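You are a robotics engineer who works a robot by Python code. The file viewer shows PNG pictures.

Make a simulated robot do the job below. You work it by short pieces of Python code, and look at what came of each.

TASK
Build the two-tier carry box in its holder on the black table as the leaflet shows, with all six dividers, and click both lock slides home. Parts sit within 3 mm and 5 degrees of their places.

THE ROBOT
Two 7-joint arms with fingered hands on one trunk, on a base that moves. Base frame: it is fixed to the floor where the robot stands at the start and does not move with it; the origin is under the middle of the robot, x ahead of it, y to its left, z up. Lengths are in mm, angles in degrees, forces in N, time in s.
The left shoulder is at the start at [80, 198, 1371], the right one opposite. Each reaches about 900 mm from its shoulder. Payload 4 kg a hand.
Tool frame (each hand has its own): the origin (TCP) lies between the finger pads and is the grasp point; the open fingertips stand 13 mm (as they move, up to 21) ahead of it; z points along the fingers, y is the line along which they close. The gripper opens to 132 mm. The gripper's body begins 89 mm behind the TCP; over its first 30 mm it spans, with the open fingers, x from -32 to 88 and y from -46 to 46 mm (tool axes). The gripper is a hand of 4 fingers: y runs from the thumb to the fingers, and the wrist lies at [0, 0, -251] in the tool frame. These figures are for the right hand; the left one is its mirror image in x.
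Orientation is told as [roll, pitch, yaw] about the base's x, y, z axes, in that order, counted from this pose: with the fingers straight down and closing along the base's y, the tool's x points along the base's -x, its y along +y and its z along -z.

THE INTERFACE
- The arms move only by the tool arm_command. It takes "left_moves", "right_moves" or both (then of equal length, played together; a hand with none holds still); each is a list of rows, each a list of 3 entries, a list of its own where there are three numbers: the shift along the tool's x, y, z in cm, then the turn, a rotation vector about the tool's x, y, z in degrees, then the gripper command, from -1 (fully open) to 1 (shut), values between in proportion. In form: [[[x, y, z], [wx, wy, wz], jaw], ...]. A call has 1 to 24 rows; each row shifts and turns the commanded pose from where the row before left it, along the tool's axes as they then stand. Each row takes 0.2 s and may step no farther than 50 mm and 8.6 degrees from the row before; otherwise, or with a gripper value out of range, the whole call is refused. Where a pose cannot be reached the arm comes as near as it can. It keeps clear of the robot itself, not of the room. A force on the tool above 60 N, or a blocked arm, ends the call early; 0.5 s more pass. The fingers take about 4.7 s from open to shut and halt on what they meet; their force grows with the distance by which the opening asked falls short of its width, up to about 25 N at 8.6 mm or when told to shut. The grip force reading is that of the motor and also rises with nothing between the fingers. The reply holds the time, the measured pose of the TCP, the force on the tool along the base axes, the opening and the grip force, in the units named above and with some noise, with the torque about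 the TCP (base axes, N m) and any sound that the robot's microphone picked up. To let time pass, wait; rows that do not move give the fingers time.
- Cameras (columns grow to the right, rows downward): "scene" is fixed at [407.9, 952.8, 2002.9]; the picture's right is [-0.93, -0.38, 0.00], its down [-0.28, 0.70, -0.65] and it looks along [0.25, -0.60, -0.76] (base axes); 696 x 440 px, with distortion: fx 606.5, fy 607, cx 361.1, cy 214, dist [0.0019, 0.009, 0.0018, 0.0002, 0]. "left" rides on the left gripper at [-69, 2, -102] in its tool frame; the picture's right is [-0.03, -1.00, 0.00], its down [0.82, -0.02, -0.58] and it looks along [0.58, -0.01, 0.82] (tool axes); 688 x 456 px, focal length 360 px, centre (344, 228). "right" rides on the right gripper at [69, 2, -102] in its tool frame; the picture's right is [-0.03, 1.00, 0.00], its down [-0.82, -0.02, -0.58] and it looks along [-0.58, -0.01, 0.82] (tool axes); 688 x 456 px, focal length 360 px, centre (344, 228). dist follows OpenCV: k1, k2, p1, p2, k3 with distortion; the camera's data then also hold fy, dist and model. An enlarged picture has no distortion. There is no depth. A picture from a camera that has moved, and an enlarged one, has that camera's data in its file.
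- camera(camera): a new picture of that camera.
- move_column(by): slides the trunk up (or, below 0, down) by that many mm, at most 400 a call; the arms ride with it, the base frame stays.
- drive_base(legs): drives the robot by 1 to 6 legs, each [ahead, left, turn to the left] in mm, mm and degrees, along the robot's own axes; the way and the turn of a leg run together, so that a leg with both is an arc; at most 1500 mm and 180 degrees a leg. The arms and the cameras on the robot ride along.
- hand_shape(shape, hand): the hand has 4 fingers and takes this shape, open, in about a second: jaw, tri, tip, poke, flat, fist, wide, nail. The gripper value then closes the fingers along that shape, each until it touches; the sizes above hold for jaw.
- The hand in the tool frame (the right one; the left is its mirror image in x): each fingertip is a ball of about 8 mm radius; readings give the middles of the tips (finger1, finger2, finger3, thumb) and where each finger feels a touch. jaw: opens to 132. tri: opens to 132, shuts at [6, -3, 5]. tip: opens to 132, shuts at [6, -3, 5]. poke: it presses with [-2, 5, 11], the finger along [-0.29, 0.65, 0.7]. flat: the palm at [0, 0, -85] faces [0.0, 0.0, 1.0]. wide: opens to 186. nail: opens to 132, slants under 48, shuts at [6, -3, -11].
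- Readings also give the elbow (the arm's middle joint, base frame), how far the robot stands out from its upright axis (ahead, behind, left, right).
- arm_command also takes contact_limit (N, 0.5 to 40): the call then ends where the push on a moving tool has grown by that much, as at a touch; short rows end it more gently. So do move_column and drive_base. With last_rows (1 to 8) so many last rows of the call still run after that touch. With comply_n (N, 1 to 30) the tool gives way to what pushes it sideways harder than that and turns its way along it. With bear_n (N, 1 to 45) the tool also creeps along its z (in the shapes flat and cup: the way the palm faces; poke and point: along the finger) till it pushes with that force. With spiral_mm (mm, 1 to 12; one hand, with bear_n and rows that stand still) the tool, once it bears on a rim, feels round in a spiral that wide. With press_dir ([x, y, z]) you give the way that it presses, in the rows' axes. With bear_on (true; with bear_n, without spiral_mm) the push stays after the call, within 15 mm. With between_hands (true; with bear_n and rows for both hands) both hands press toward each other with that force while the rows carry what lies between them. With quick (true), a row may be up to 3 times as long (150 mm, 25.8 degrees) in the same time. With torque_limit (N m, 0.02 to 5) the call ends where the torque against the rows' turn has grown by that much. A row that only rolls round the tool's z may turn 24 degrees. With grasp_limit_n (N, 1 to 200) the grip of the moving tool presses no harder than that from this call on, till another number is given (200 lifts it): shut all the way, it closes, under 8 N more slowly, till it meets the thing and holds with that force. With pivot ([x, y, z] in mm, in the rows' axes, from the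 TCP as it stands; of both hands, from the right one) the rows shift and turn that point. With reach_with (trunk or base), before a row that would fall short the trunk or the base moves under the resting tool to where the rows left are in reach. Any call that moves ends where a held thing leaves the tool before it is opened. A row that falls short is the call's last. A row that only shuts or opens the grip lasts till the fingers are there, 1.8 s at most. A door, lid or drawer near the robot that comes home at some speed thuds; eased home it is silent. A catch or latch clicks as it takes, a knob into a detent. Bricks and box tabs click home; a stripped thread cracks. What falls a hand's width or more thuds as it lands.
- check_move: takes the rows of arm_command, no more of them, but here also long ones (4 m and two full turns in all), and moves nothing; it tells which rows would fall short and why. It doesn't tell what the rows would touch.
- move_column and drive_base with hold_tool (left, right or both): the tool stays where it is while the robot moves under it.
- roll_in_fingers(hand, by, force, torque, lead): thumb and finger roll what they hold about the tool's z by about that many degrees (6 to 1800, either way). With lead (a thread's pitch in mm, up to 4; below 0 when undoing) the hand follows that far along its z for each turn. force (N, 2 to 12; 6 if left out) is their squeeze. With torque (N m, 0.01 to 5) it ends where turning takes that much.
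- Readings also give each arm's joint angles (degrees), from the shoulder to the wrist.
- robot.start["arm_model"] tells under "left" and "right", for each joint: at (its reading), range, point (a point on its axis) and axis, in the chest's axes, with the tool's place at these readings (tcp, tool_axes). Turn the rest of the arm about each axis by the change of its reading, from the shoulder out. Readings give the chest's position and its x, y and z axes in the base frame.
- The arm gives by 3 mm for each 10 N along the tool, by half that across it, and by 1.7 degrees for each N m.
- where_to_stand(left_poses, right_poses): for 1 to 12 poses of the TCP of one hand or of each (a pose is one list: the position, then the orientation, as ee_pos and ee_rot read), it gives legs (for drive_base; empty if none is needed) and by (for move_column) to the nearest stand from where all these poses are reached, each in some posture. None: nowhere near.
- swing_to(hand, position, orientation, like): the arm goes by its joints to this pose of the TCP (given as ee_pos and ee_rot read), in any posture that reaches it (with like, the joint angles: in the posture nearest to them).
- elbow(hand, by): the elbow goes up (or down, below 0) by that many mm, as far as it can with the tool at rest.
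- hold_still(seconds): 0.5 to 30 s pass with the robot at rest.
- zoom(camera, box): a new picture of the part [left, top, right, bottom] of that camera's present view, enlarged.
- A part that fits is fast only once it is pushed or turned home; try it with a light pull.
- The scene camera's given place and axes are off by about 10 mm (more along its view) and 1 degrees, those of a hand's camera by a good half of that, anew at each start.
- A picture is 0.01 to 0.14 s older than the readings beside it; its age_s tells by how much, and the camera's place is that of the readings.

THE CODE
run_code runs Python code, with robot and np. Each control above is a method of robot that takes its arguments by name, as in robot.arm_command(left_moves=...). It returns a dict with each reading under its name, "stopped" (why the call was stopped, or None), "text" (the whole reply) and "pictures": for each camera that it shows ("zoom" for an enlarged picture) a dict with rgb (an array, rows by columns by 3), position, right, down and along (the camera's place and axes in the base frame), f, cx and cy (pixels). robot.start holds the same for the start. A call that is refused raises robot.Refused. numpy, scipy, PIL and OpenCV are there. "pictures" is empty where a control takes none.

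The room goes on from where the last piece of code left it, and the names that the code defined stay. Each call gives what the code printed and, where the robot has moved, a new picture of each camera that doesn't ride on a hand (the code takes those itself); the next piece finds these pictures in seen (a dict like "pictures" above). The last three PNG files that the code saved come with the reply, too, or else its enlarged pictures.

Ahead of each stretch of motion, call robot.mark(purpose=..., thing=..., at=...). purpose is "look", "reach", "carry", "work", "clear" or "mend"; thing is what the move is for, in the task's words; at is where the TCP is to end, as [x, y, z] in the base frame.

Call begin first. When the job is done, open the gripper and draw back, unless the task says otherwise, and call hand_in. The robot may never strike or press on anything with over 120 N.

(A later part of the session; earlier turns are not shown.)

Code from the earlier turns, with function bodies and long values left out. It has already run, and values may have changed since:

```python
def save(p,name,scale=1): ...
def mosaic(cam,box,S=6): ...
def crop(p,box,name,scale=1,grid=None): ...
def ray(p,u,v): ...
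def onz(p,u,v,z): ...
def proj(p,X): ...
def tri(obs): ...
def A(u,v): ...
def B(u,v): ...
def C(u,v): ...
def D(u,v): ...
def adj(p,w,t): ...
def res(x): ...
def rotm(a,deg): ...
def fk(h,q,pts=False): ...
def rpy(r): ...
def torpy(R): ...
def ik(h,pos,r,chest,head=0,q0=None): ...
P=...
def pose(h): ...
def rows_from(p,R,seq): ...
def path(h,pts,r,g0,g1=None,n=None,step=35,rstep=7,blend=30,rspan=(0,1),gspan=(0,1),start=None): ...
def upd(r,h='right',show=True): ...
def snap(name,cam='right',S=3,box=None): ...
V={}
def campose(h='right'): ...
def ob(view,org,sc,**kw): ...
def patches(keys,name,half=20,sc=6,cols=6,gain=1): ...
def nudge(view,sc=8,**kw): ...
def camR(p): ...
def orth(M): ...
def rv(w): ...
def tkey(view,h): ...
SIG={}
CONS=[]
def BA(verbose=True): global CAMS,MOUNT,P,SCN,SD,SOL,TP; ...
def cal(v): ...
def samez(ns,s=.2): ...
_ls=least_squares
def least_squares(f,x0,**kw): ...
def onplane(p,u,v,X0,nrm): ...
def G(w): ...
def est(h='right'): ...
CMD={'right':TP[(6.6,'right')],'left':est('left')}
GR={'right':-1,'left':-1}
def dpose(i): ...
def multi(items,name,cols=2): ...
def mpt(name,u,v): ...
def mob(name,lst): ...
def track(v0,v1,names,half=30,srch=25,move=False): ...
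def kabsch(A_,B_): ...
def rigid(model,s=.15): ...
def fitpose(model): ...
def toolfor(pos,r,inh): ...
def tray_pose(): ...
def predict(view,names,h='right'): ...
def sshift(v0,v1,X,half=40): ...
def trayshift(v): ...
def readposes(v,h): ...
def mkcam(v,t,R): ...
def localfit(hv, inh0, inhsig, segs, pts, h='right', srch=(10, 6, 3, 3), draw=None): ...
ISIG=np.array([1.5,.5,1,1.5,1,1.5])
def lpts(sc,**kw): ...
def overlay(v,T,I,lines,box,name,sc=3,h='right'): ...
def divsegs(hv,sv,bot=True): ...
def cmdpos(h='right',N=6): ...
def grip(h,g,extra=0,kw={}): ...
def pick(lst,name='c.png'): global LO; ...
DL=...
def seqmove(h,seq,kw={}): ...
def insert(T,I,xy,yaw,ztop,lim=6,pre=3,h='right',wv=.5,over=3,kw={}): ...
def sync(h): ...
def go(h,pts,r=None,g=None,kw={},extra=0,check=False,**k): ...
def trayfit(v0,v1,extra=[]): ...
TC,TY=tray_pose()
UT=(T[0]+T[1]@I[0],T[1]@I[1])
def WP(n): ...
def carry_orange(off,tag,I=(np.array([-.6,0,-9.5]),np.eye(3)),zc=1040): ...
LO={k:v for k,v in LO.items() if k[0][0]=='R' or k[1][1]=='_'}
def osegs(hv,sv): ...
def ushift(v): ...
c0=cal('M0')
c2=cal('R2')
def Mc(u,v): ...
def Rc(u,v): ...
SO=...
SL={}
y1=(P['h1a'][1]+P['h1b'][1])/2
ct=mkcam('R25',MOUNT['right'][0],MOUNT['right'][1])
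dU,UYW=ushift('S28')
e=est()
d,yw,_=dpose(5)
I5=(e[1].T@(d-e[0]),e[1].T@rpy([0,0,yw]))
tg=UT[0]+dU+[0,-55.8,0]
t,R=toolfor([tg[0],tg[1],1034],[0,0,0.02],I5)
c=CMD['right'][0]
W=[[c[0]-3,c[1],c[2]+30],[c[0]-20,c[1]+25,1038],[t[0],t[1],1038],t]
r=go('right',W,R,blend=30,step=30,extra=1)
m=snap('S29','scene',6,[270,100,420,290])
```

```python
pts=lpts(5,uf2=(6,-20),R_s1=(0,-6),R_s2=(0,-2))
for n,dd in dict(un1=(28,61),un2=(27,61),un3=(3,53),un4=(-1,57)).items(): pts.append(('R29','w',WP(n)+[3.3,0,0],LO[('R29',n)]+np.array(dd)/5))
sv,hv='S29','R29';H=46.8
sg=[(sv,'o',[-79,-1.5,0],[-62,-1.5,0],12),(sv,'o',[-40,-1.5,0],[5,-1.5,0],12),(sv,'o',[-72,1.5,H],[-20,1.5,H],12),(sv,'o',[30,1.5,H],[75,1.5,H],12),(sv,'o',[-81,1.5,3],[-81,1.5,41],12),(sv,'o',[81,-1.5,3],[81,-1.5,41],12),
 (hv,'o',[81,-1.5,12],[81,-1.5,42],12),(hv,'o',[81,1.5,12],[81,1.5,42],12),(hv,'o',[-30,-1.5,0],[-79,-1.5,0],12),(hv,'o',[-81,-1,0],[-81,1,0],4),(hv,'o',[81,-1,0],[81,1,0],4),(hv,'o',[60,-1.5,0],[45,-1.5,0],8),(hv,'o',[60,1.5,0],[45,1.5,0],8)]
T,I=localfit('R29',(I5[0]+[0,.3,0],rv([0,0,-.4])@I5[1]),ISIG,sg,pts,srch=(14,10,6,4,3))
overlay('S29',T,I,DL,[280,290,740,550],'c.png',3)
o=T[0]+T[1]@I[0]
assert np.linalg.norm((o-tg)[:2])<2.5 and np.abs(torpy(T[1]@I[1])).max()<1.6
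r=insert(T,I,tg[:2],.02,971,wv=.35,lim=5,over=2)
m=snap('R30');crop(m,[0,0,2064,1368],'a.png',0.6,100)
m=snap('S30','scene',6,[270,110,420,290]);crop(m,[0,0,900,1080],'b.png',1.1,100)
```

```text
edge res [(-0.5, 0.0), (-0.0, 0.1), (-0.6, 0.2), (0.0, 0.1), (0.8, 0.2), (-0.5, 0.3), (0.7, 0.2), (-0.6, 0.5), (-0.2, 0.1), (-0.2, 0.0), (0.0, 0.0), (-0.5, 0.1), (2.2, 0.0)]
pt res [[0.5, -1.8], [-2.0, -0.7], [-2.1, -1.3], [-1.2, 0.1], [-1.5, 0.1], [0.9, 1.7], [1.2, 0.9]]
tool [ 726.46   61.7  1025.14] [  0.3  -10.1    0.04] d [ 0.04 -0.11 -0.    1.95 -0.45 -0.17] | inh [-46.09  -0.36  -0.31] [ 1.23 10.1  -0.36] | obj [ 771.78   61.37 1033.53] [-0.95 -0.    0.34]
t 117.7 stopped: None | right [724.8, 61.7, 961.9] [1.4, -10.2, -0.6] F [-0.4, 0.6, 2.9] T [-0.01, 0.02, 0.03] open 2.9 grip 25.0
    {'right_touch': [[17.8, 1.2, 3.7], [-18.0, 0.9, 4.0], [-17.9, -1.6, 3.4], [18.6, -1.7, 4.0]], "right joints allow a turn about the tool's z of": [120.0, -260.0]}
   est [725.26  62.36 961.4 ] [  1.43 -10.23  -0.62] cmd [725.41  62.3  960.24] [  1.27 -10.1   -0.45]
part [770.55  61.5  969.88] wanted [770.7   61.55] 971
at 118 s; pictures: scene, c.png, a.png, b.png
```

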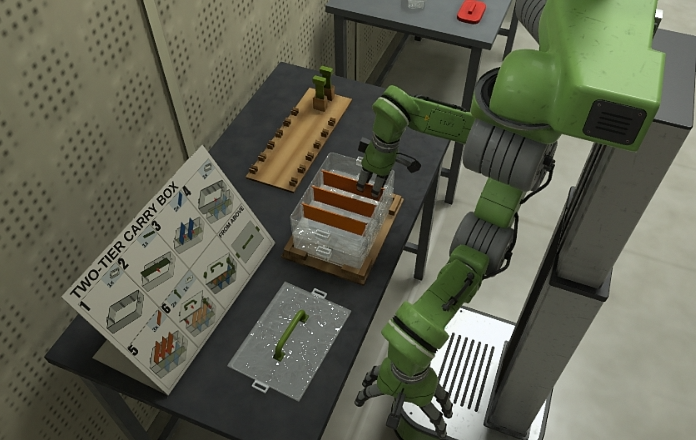

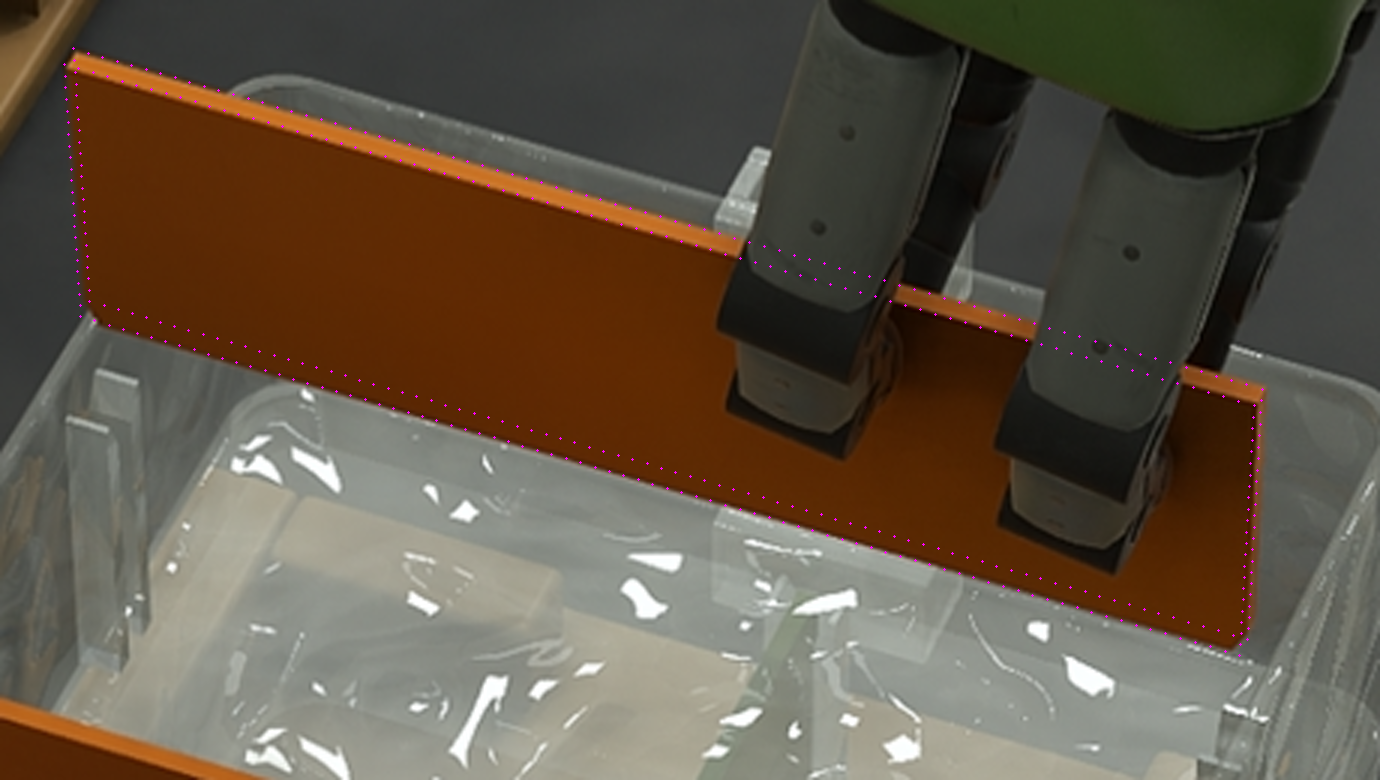

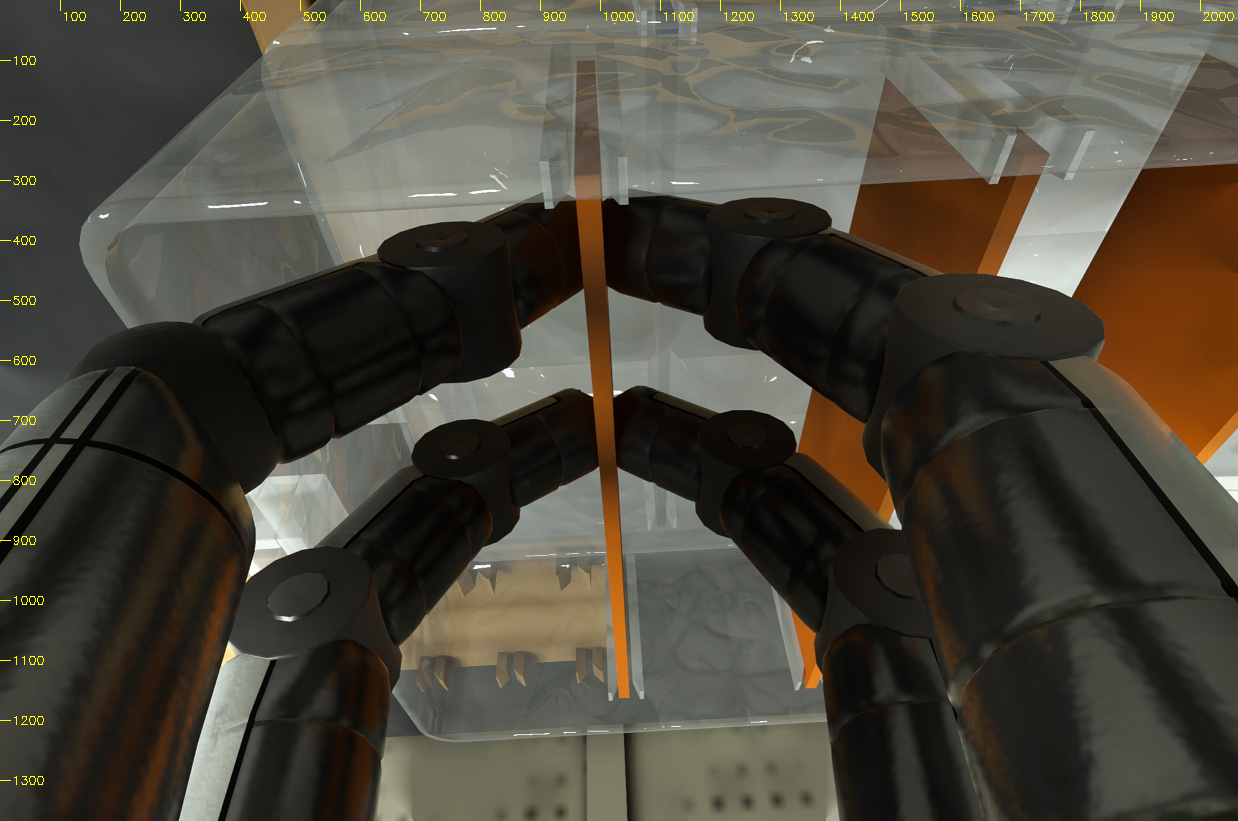

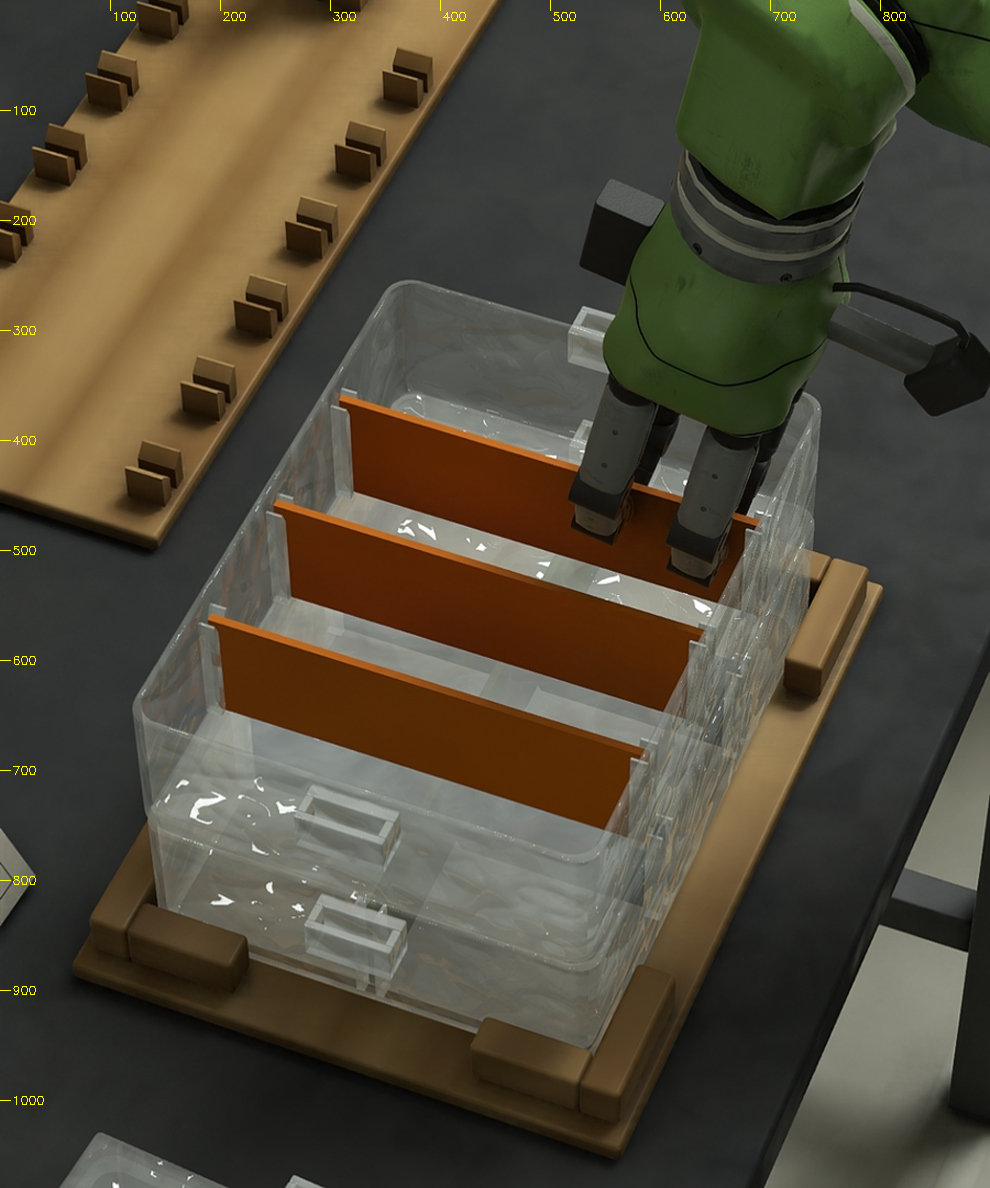

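```python
crop(V['R6'],[820,960,1420,1368],'a.png',3,50)
multi([('M0',(1610,1410),130,100,6),('M0',(1260,1965),130,100,6),('M0',(1510,1545),130,100,6),('M0',(1370,1780),130,100,6)],'b.png')
crop(V['R23'],[1560,0,2064,520],'c.png',2.5,50)
```

```text
at 118 s; pictures: a.png, b.png, c.png
```

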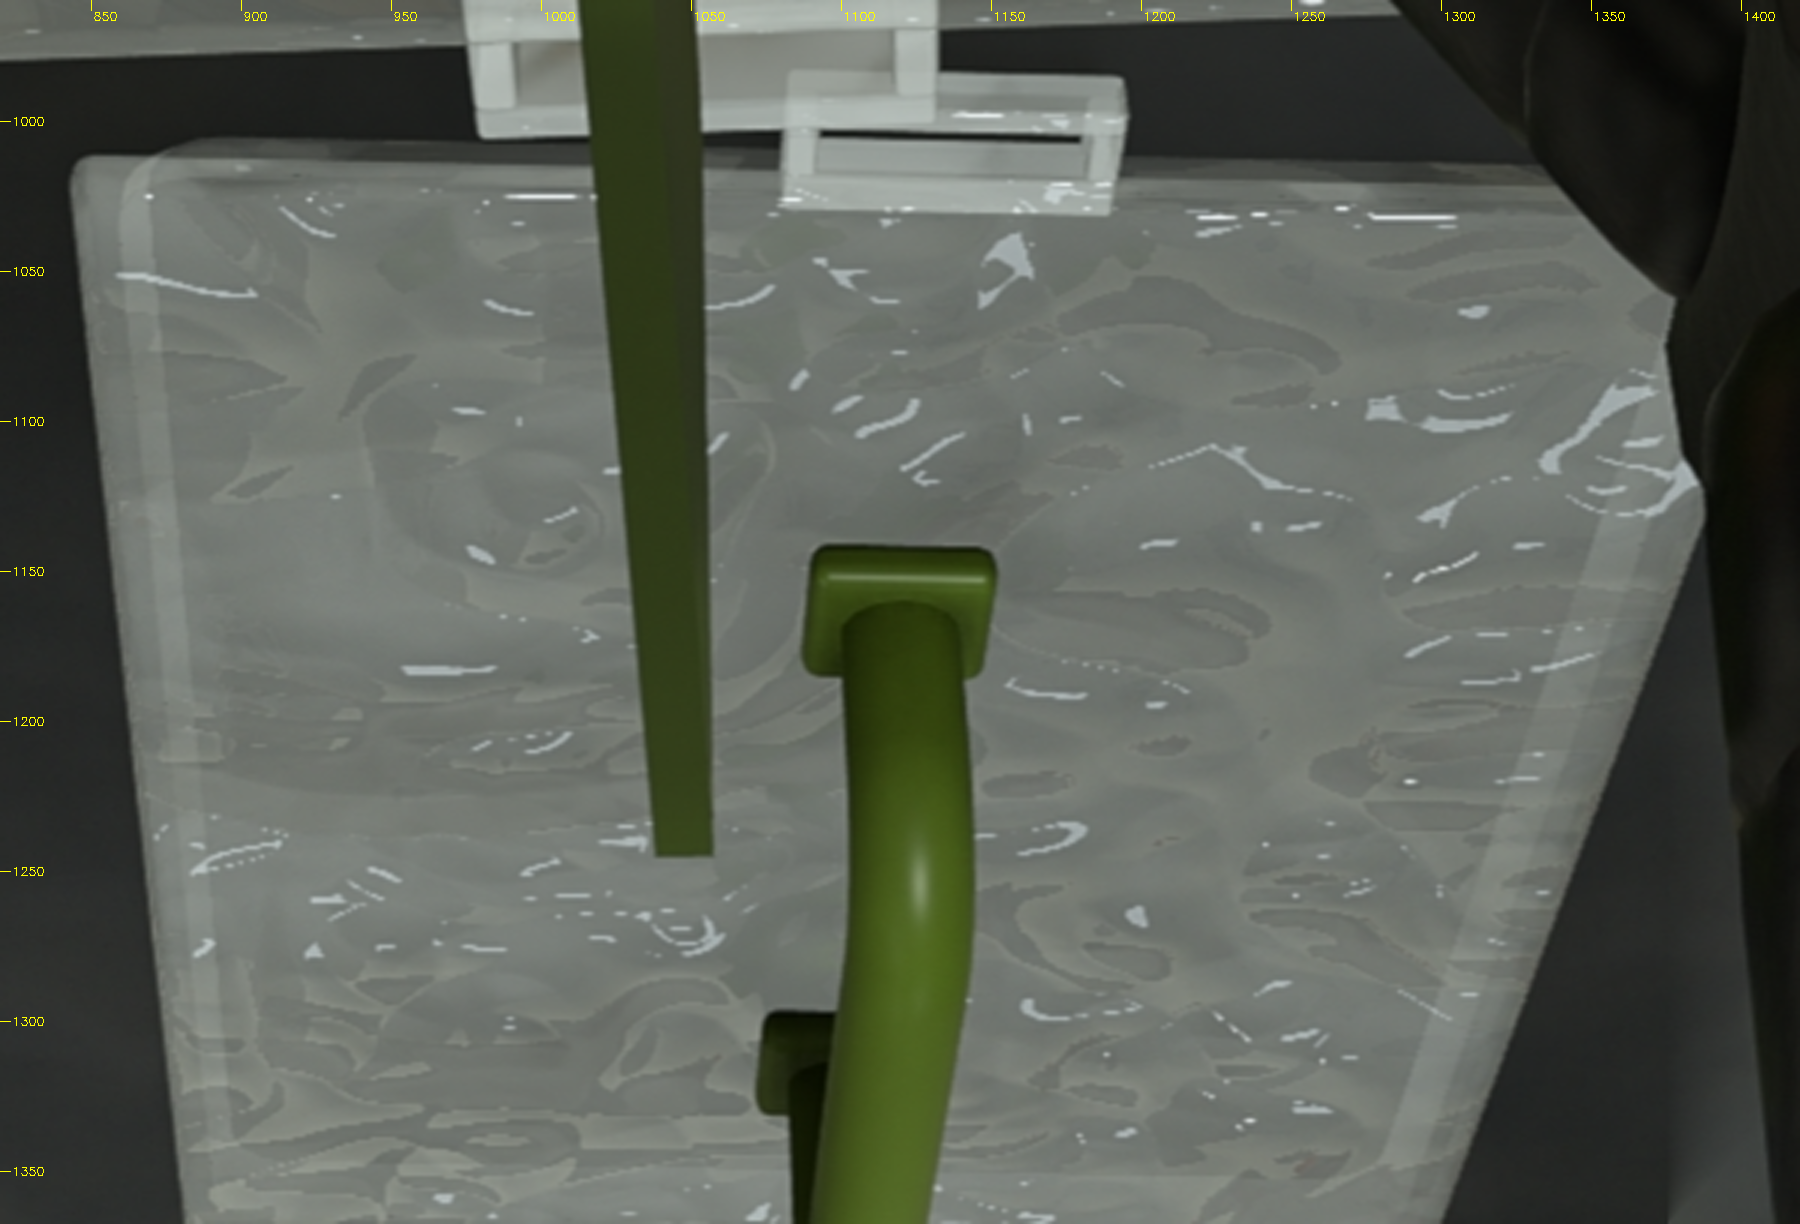

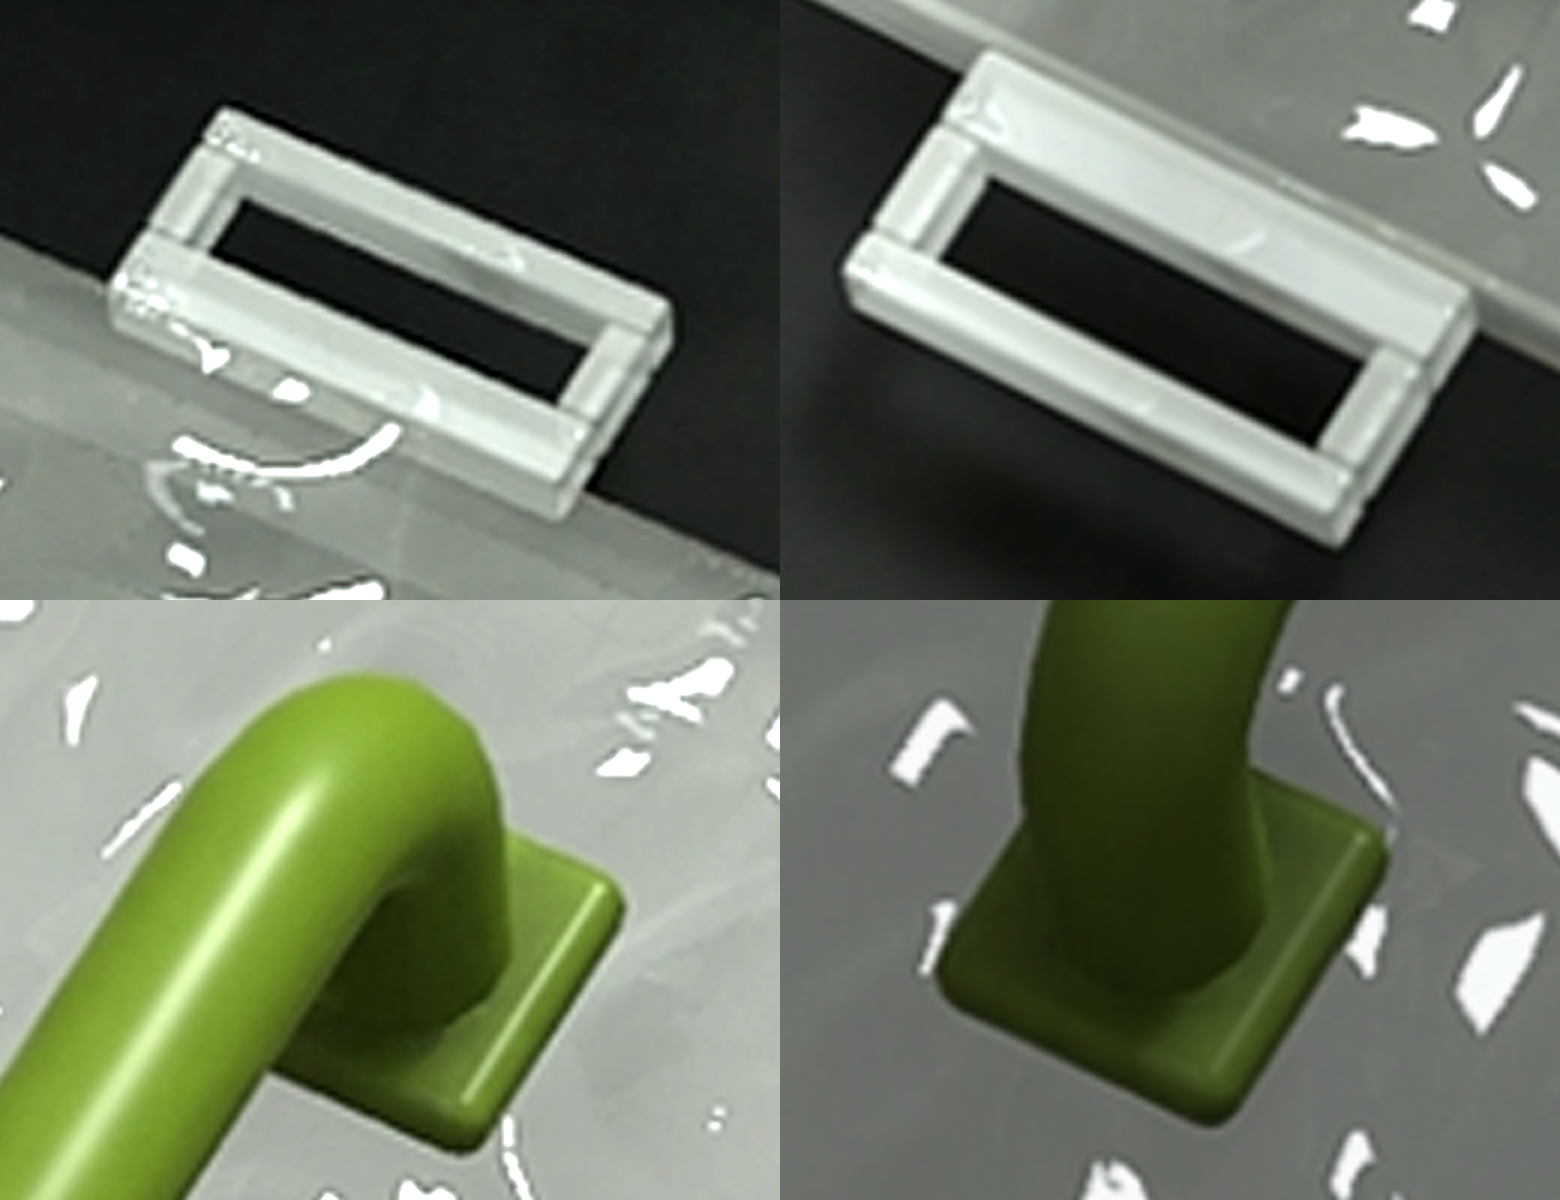

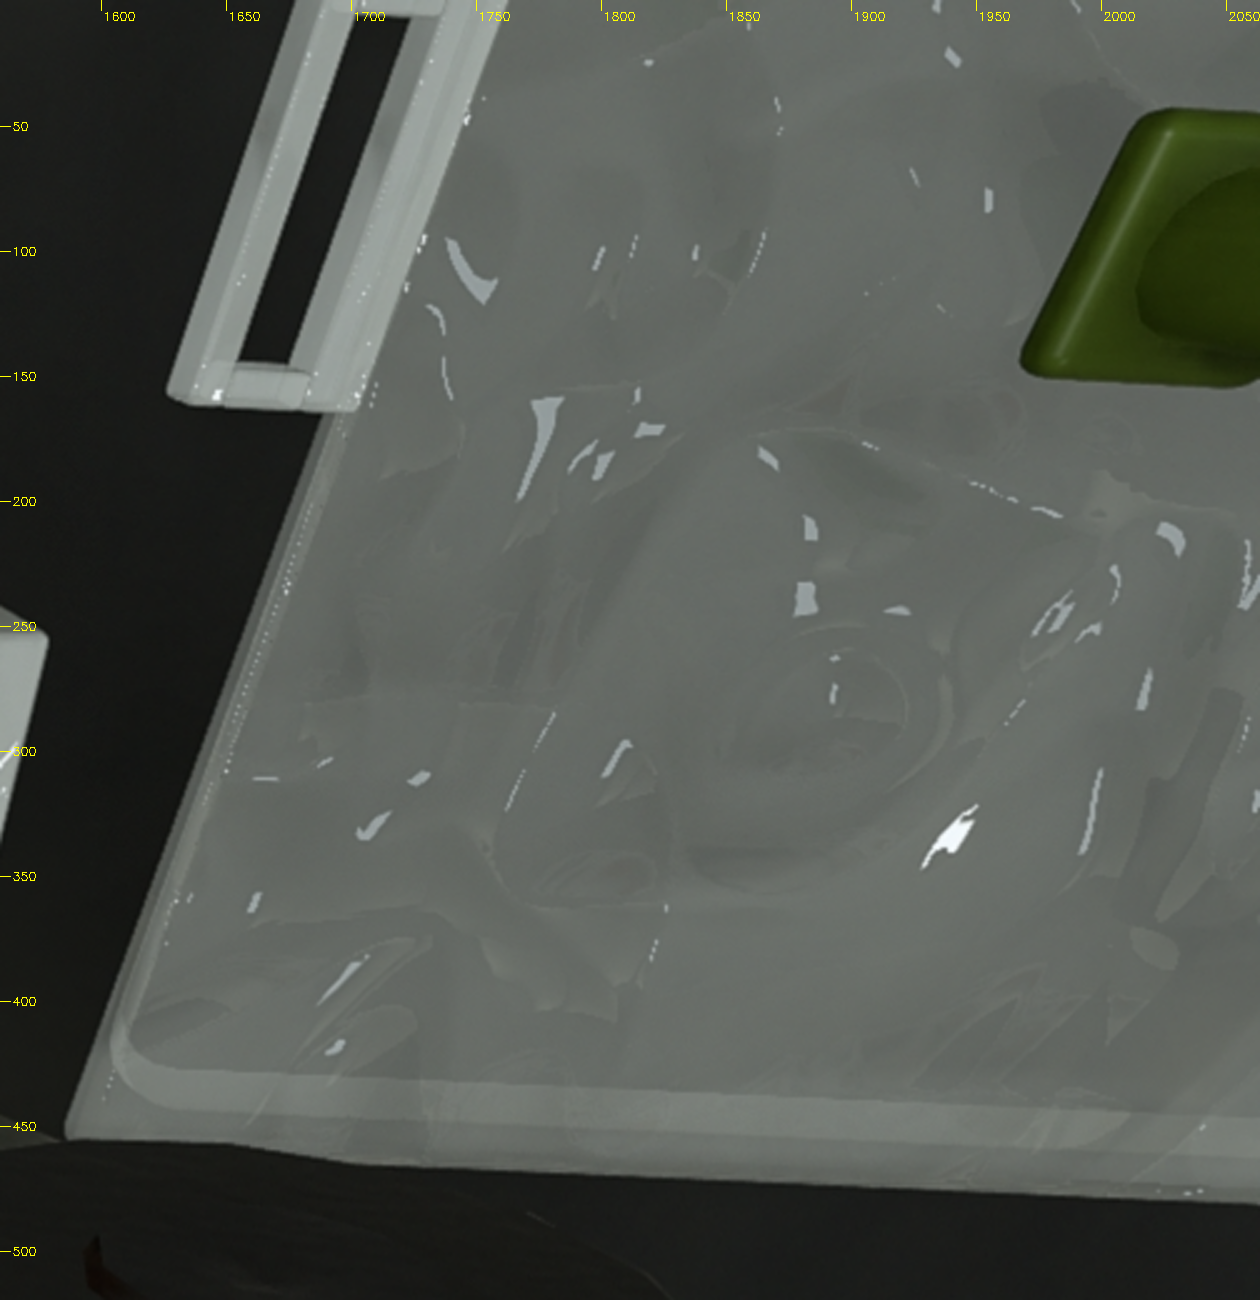

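```python
mob('b.png',[('ka',220,103),('kb',675,303),('kc',106,277),('kd',562,485),('ke',985,47),('kf',1478,292),('kg',840,263),('kh',1338,512)])
ob('R6',(820,960),3,ka=(785,108),kb=(1130,115),kc=(782,209),kd=(1110,216));ob('R23',(1560,0),2.5,ka=(193,405),kc=(357,413))
kn=['k'+c for c in 'abcdefgh'];CONS.append(samez(kn))
for n in kn: SIG[n]=1.3
BA(False);print(tray_pose(),TC)
for n in kn: print(n,P[n])
def lidpose():
    KC=np.mean([P[n] for n in kn],0);d=np.mean([P[n] for n in kn[4:]],0)-np.mean([P[n] for n in kn[:4]],0);return KC,np.degrees(np.arctan2(d[1],d[0]))-90
KC,KY=lidpose();print(KC,KY);kx=rotm([0,0,1],KY)[:,0]
print([rotm([0,0,1],-KY)@(P[n]-KC) for n in kn])
c0=cal('M0')
g=V['M0']['rgb'].astype(int);msk=(g[...,1]-g[...,2])>14
for v in (1650,1680,1710,1740):
    u=np.where(msk[v,1350:1650])[0]+1350;X=onplane(c0,u.mean(),v,KC,kx);print(X,len(u))
print([rotm([0,0,1],-KY)@(onz(c0,*D(*uv),KC[2])-KC) for uv in ((630,133),(1229,395),(757,1203),(111,884))])
```

```text
cost 42.1 rms 0.26 bad []
(array([770.31, 116.85, 911.38]), np.float64(0.10066199802847109)) [770.6  116.74 911.38]
ka [764.19 308.81 863.03]
kb [732.01 311.46 863.03]
kc [765.17 323.27 863.1 ]
kd [733.31 326.22 863.04]
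ke [783.79 550.75 863.05]
kf [751.62 553.35 863.05]
kg [785.22 565.08 863.05]
kh [752.89 567.67 863.05]
[758.53 438.33 863.05] -4.660357537520383
[array([  16.16, -128.63,   -0.02]), array([ -16.12, -128.6 ,   -0.02]), array([  15.97, -114.14,    0.05]), array([ -16.02, -113.78,   -0.01]), array([ 16.05, 114.1 ,  -0.  ]), array([-16.23, 114.09,  -0.  ]), array([ 16.31, 128.5 ,  -0.  ]), array([-16.12, 128.46,  -0.  ])]
[757.77 429.08 897.26] 46
[758.82 441.95 896.98] 46
[759.88 454.94 897.13] 47
[760.91 467.52 896.86] 47
[array([  83.73, -113.57,    0.  ]), array([ -85.04, -113.74,    0.  ]), array([-84.83, 114.02,   0.  ]), array([ 83.98, 114.53,   0.  ])]
at 118 s; pictures: none, as the robot has not moved
```

```python
snap('L30','left');snap('S30L','scene',6,[330,320,480,440])
robot.mark(purpose='clear',thing='orange divider',at=[725,62,1015])
r=grip('right',G(22));assert r['right_opening']>15
sync('left')
c=CMD['right'][0];s1=SL[1][:3]
Wr=[[c[0],c[1],1018],[s1[0]-60,s1[1]+25,1018],[s1[0]-8,s1[1],1000]];Wl=[[KC[0]-25,KC[1]+15,985],[KC[0],KC[1],940]]
rr=path('right',Wr,[0,0,.1],GR['right'],G(26),n=20,start=CMD['right'],rspan=(.15,.8),gspan=(.2,.3),blend=35)
lr=path('left',Wl,[0,0,90+KY],-1,G(30),n=20,start=CMD['left'],gspan=(0,.8),blend=40)
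t=robot.check_move(left_moves=lr,right_moves=rr)['text'];print(t);assert t.startswith('every row')
robot.mark(purpose='reach',thing='lid',at=[float(KC[0]),float(KC[1]),900])
r=upd(robot.arm_command(left_moves=lr,right_moves=rr),'left');upd(r)
GR['right']=G(26);GR['left']=G(30);CMD['right']=(np.array(Wr[-1]),rpy([0,0,.1]));CMD['left']=(np.array(Wl[-1]),rpy([0,0,90+KY]))
print(cmdpos('left'),cmdpos('right'))
m=snap('L31','left');crop(m,[0,0,2064,1368],'a.png',0.8,100)
snap('R31');crop(V['L30'],[0,0,2064,1368],'c.png',0.8,100)
m=snap('S31','scene',6,[210,20,420,410]);crop(m,[0,700,1260,2340],'b.png',1,100)
dU,UYW=ushift('S31');print(dU,UYW)
```

```text
t 118.9 stopped: None | right [725.0, 62.5, 960.0] [1.2, -9.9, -0.5] F [-0.2, 0.9, 0.0] T [0.02, 0.0, -0.01] open 23.5 grip 0.1
    {'left_mean force': [0.08, -0.01, 0.0], 'right_mean force': [-0.31, -0.1, 2.11], "right joints allow a turn about the tool's z of": [120.0, -260.0]}
sync left [477.95 552.03 999.57] [ 0.09 -0.25 90.38] cmd [ 478.38  551.01 1000.77]
every row is in reach
left fingertips at the last pose, as now bent (base frame): [[686.0, 462.0, 935.0], [683.0, 426.0, 935.0], [831.0, 414.0, 935.0], [834.0, 450.0, 935.0]]
right fingertips at the last pose, as now bent (base frame): [[978.0, -245.0, 995.0], [1014.0, -245.0, 995.0], [1014.0, -283.0, 995.0], [978.0, -282.0, 995.0]]
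t 124.4 stopped: None | left [760.8, 438.4, 939.4] [-0.1, -0.1, 85.2] F [-0.1, 0.0, -0.3] T [-0.02, -0.01, -0.01] open 30.2 grip 0.0
    {"left joints allow a turn about the tool's z of": [90.0, -280.0], "right joints allow a turn about the tool's z of": [150.0, -210.0]}
t 124.4 stopped: None | right [996.6, -265.2, 999.7] [0.2, 0.1, 0.1] F [-0.6, 0.4, 0.0] T [0.01, -0.03, -0.05] open 27.2 grip 0.1
    {"left joints allow a turn about the tool's z of": [90.0, -280.0], "right joints allow a turn about the tool's z of": [150.0, -210.0]}
[758.85 438.27 940.  ] [ 995.57 -264.58  999.81]
upper shift (array([-2.57, -3.17,  0.  ]), 0.07) (array([ 0.41, -0.75,  0.  ]), 0.99)
[-0.95 -2.03  0.  ] 0.7801788415279796
at 124 s; pictures: scene, a.png, c.png, b.png
```

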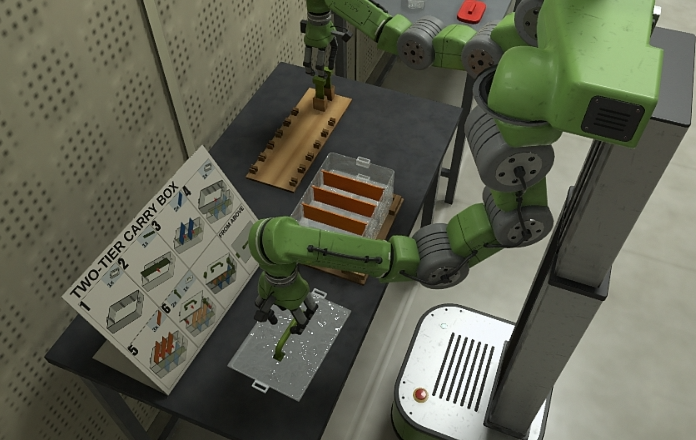

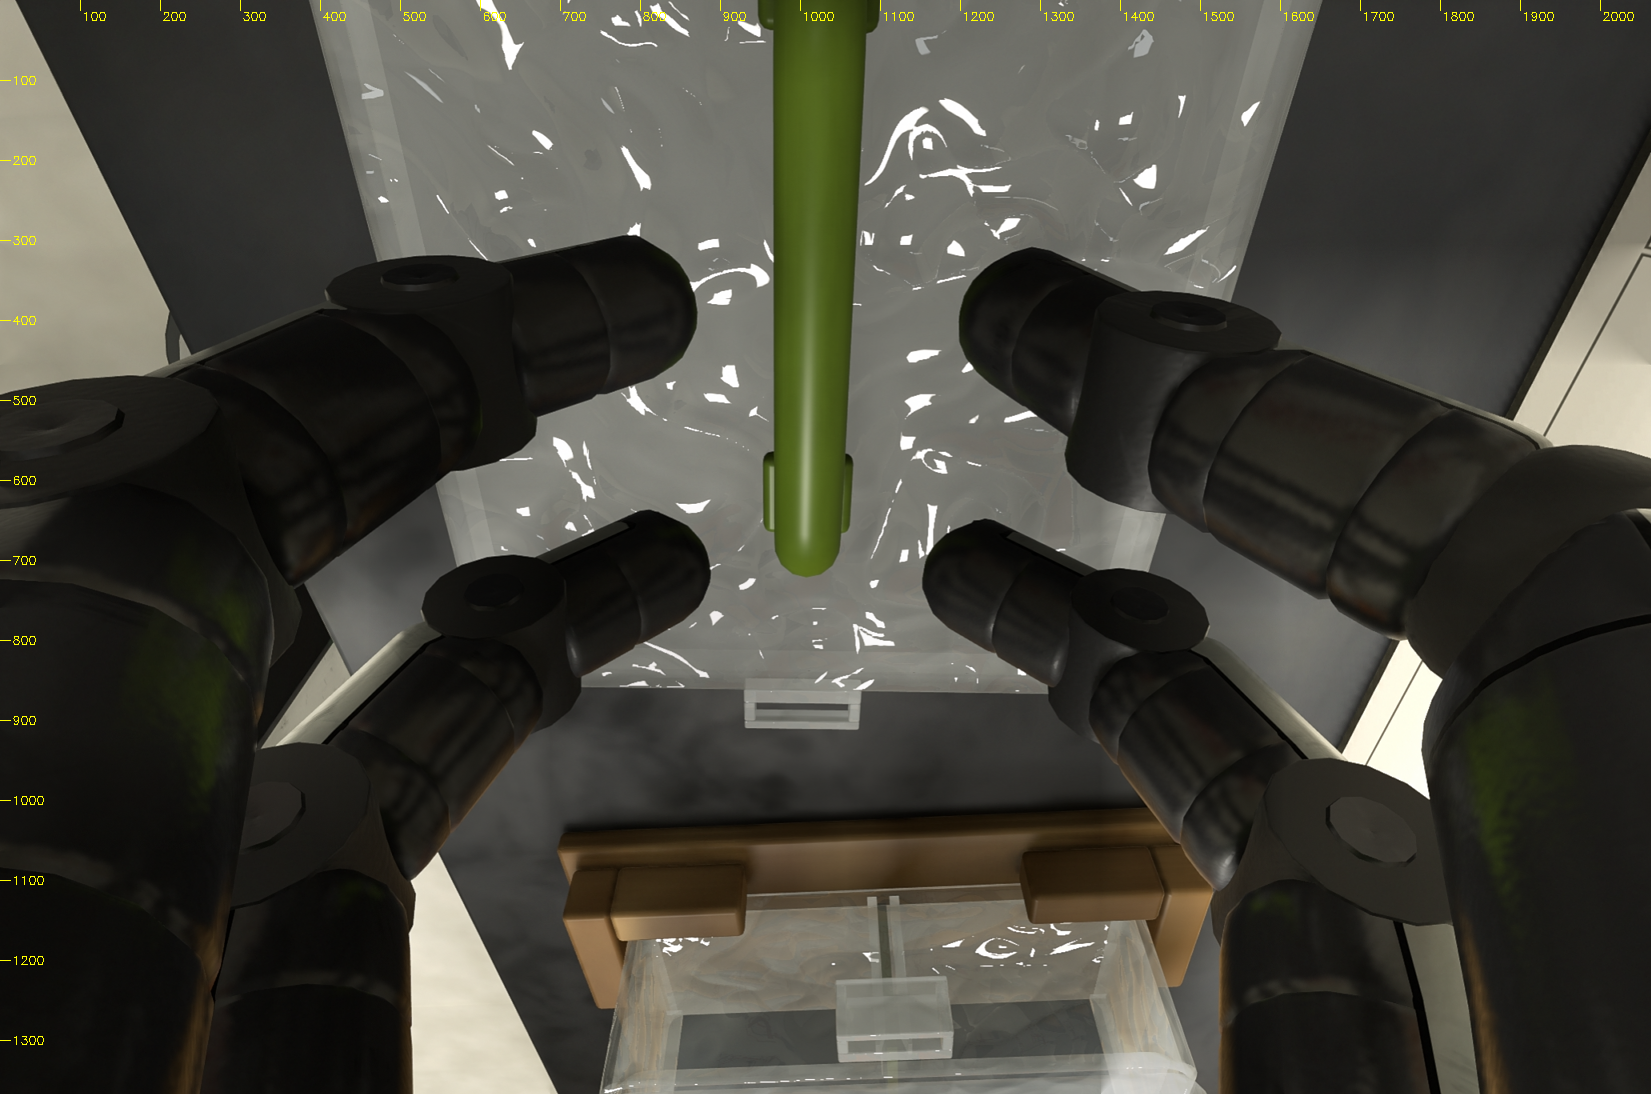

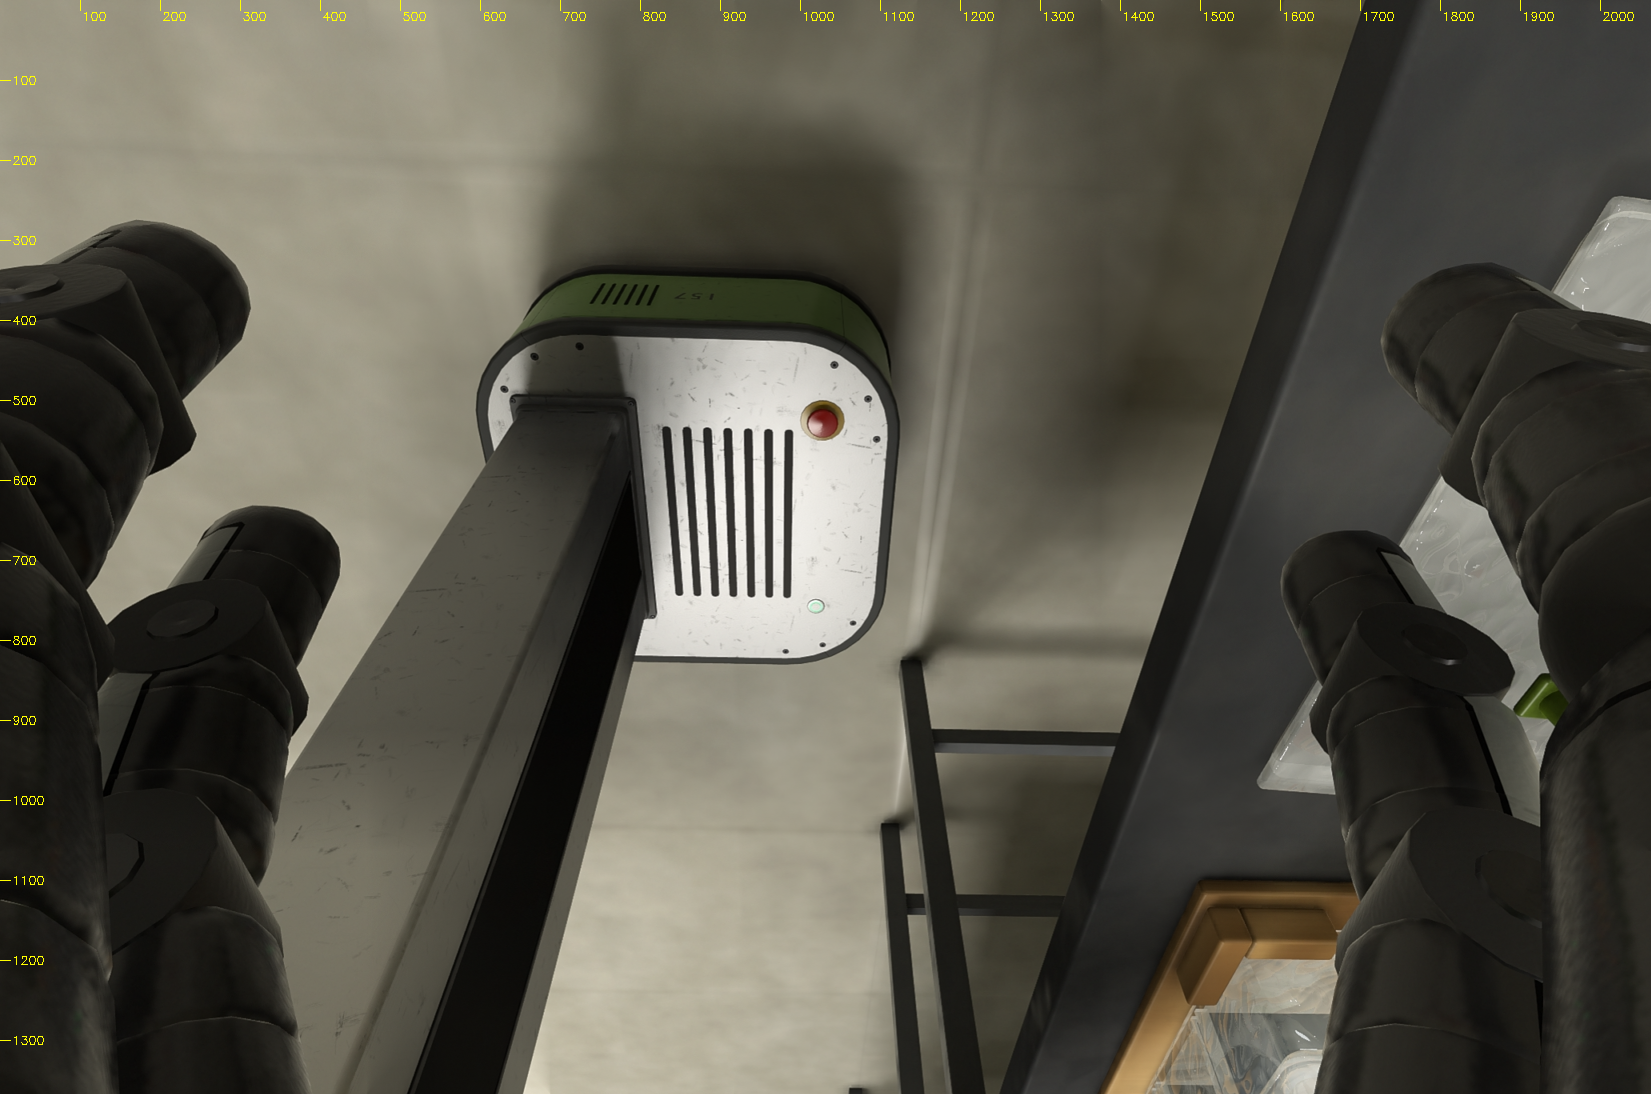

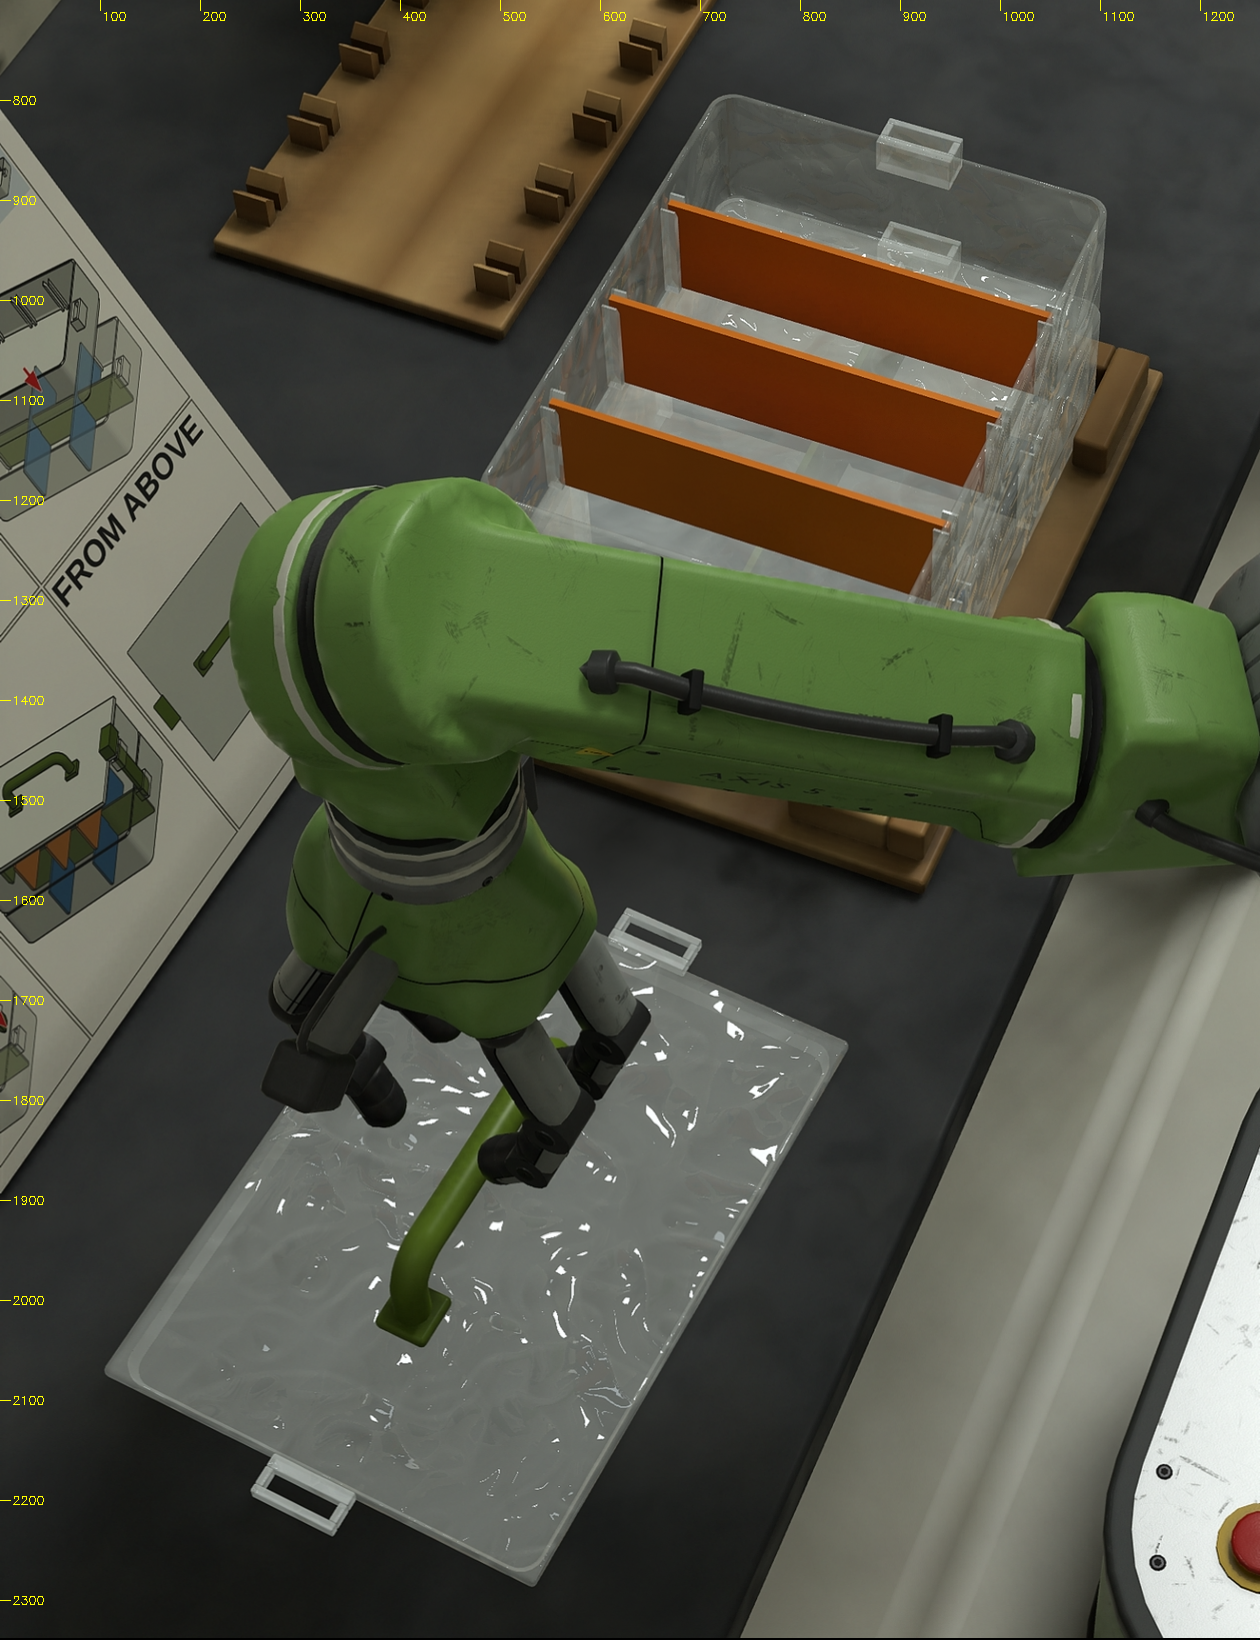

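```python
a=sshift('S22','S30',UT[0]+[0,120,0]);b=sshift('S22','S31',UT[0]+[0,-120,0]);print(a,b,sshift('S30','S31',UT[0]+[80,56,0]),sshift('S30','S31',UT[0]+[80,-56,0]))
dU=(a[0]+b[0])/2+[.13,-.07,0];UYW=np.degrees((b[0][0]-a[0][0])/240)+.07;print(dU,UYW)
ob('L30',(0,0),.8,L_t1=(178,305),L_t4=(1455,338),L_t2=(285,563),L_t3=(1337,588),kq=(1258,789))
ob('M0',(1050,1300),1.5,kq=(1229,395));SIG['kq']=1.5
ob('L31',(0,0),.8,kb=(745,727),ka=(859,730))
ob('S31',(0,700),1,L_s1=(388,896),L_s2=(487,881))
multi([('L31',(900,820),200,120,4),('L30',(1540,930),100,60,8),('L31',(1020,1210),200,120,4),('L31',(920,550),200,120,4)],'a.png')
patches([('L31','ka'),('L31','kb'),('L30','kq'),('M0','kq'),('S31','L_s1'),('S31','L_s2')],'b.png',24,5)
save(V['S30L'],'c.png')
```

```text
(array([ 0.15, -0.56,  0.  ]), 0.91) (array([ 0.41, -0.75,  0.  ]), 0.99) (array([ 0., -0.,  0.]), 0.99) (array([0.04, 0.16, 0.  ]), 0.98)
[ 0.41 -0.73  0.  ] 0.13086071271680003
at 124 s; pictures: a.png, b.png, c.png
```

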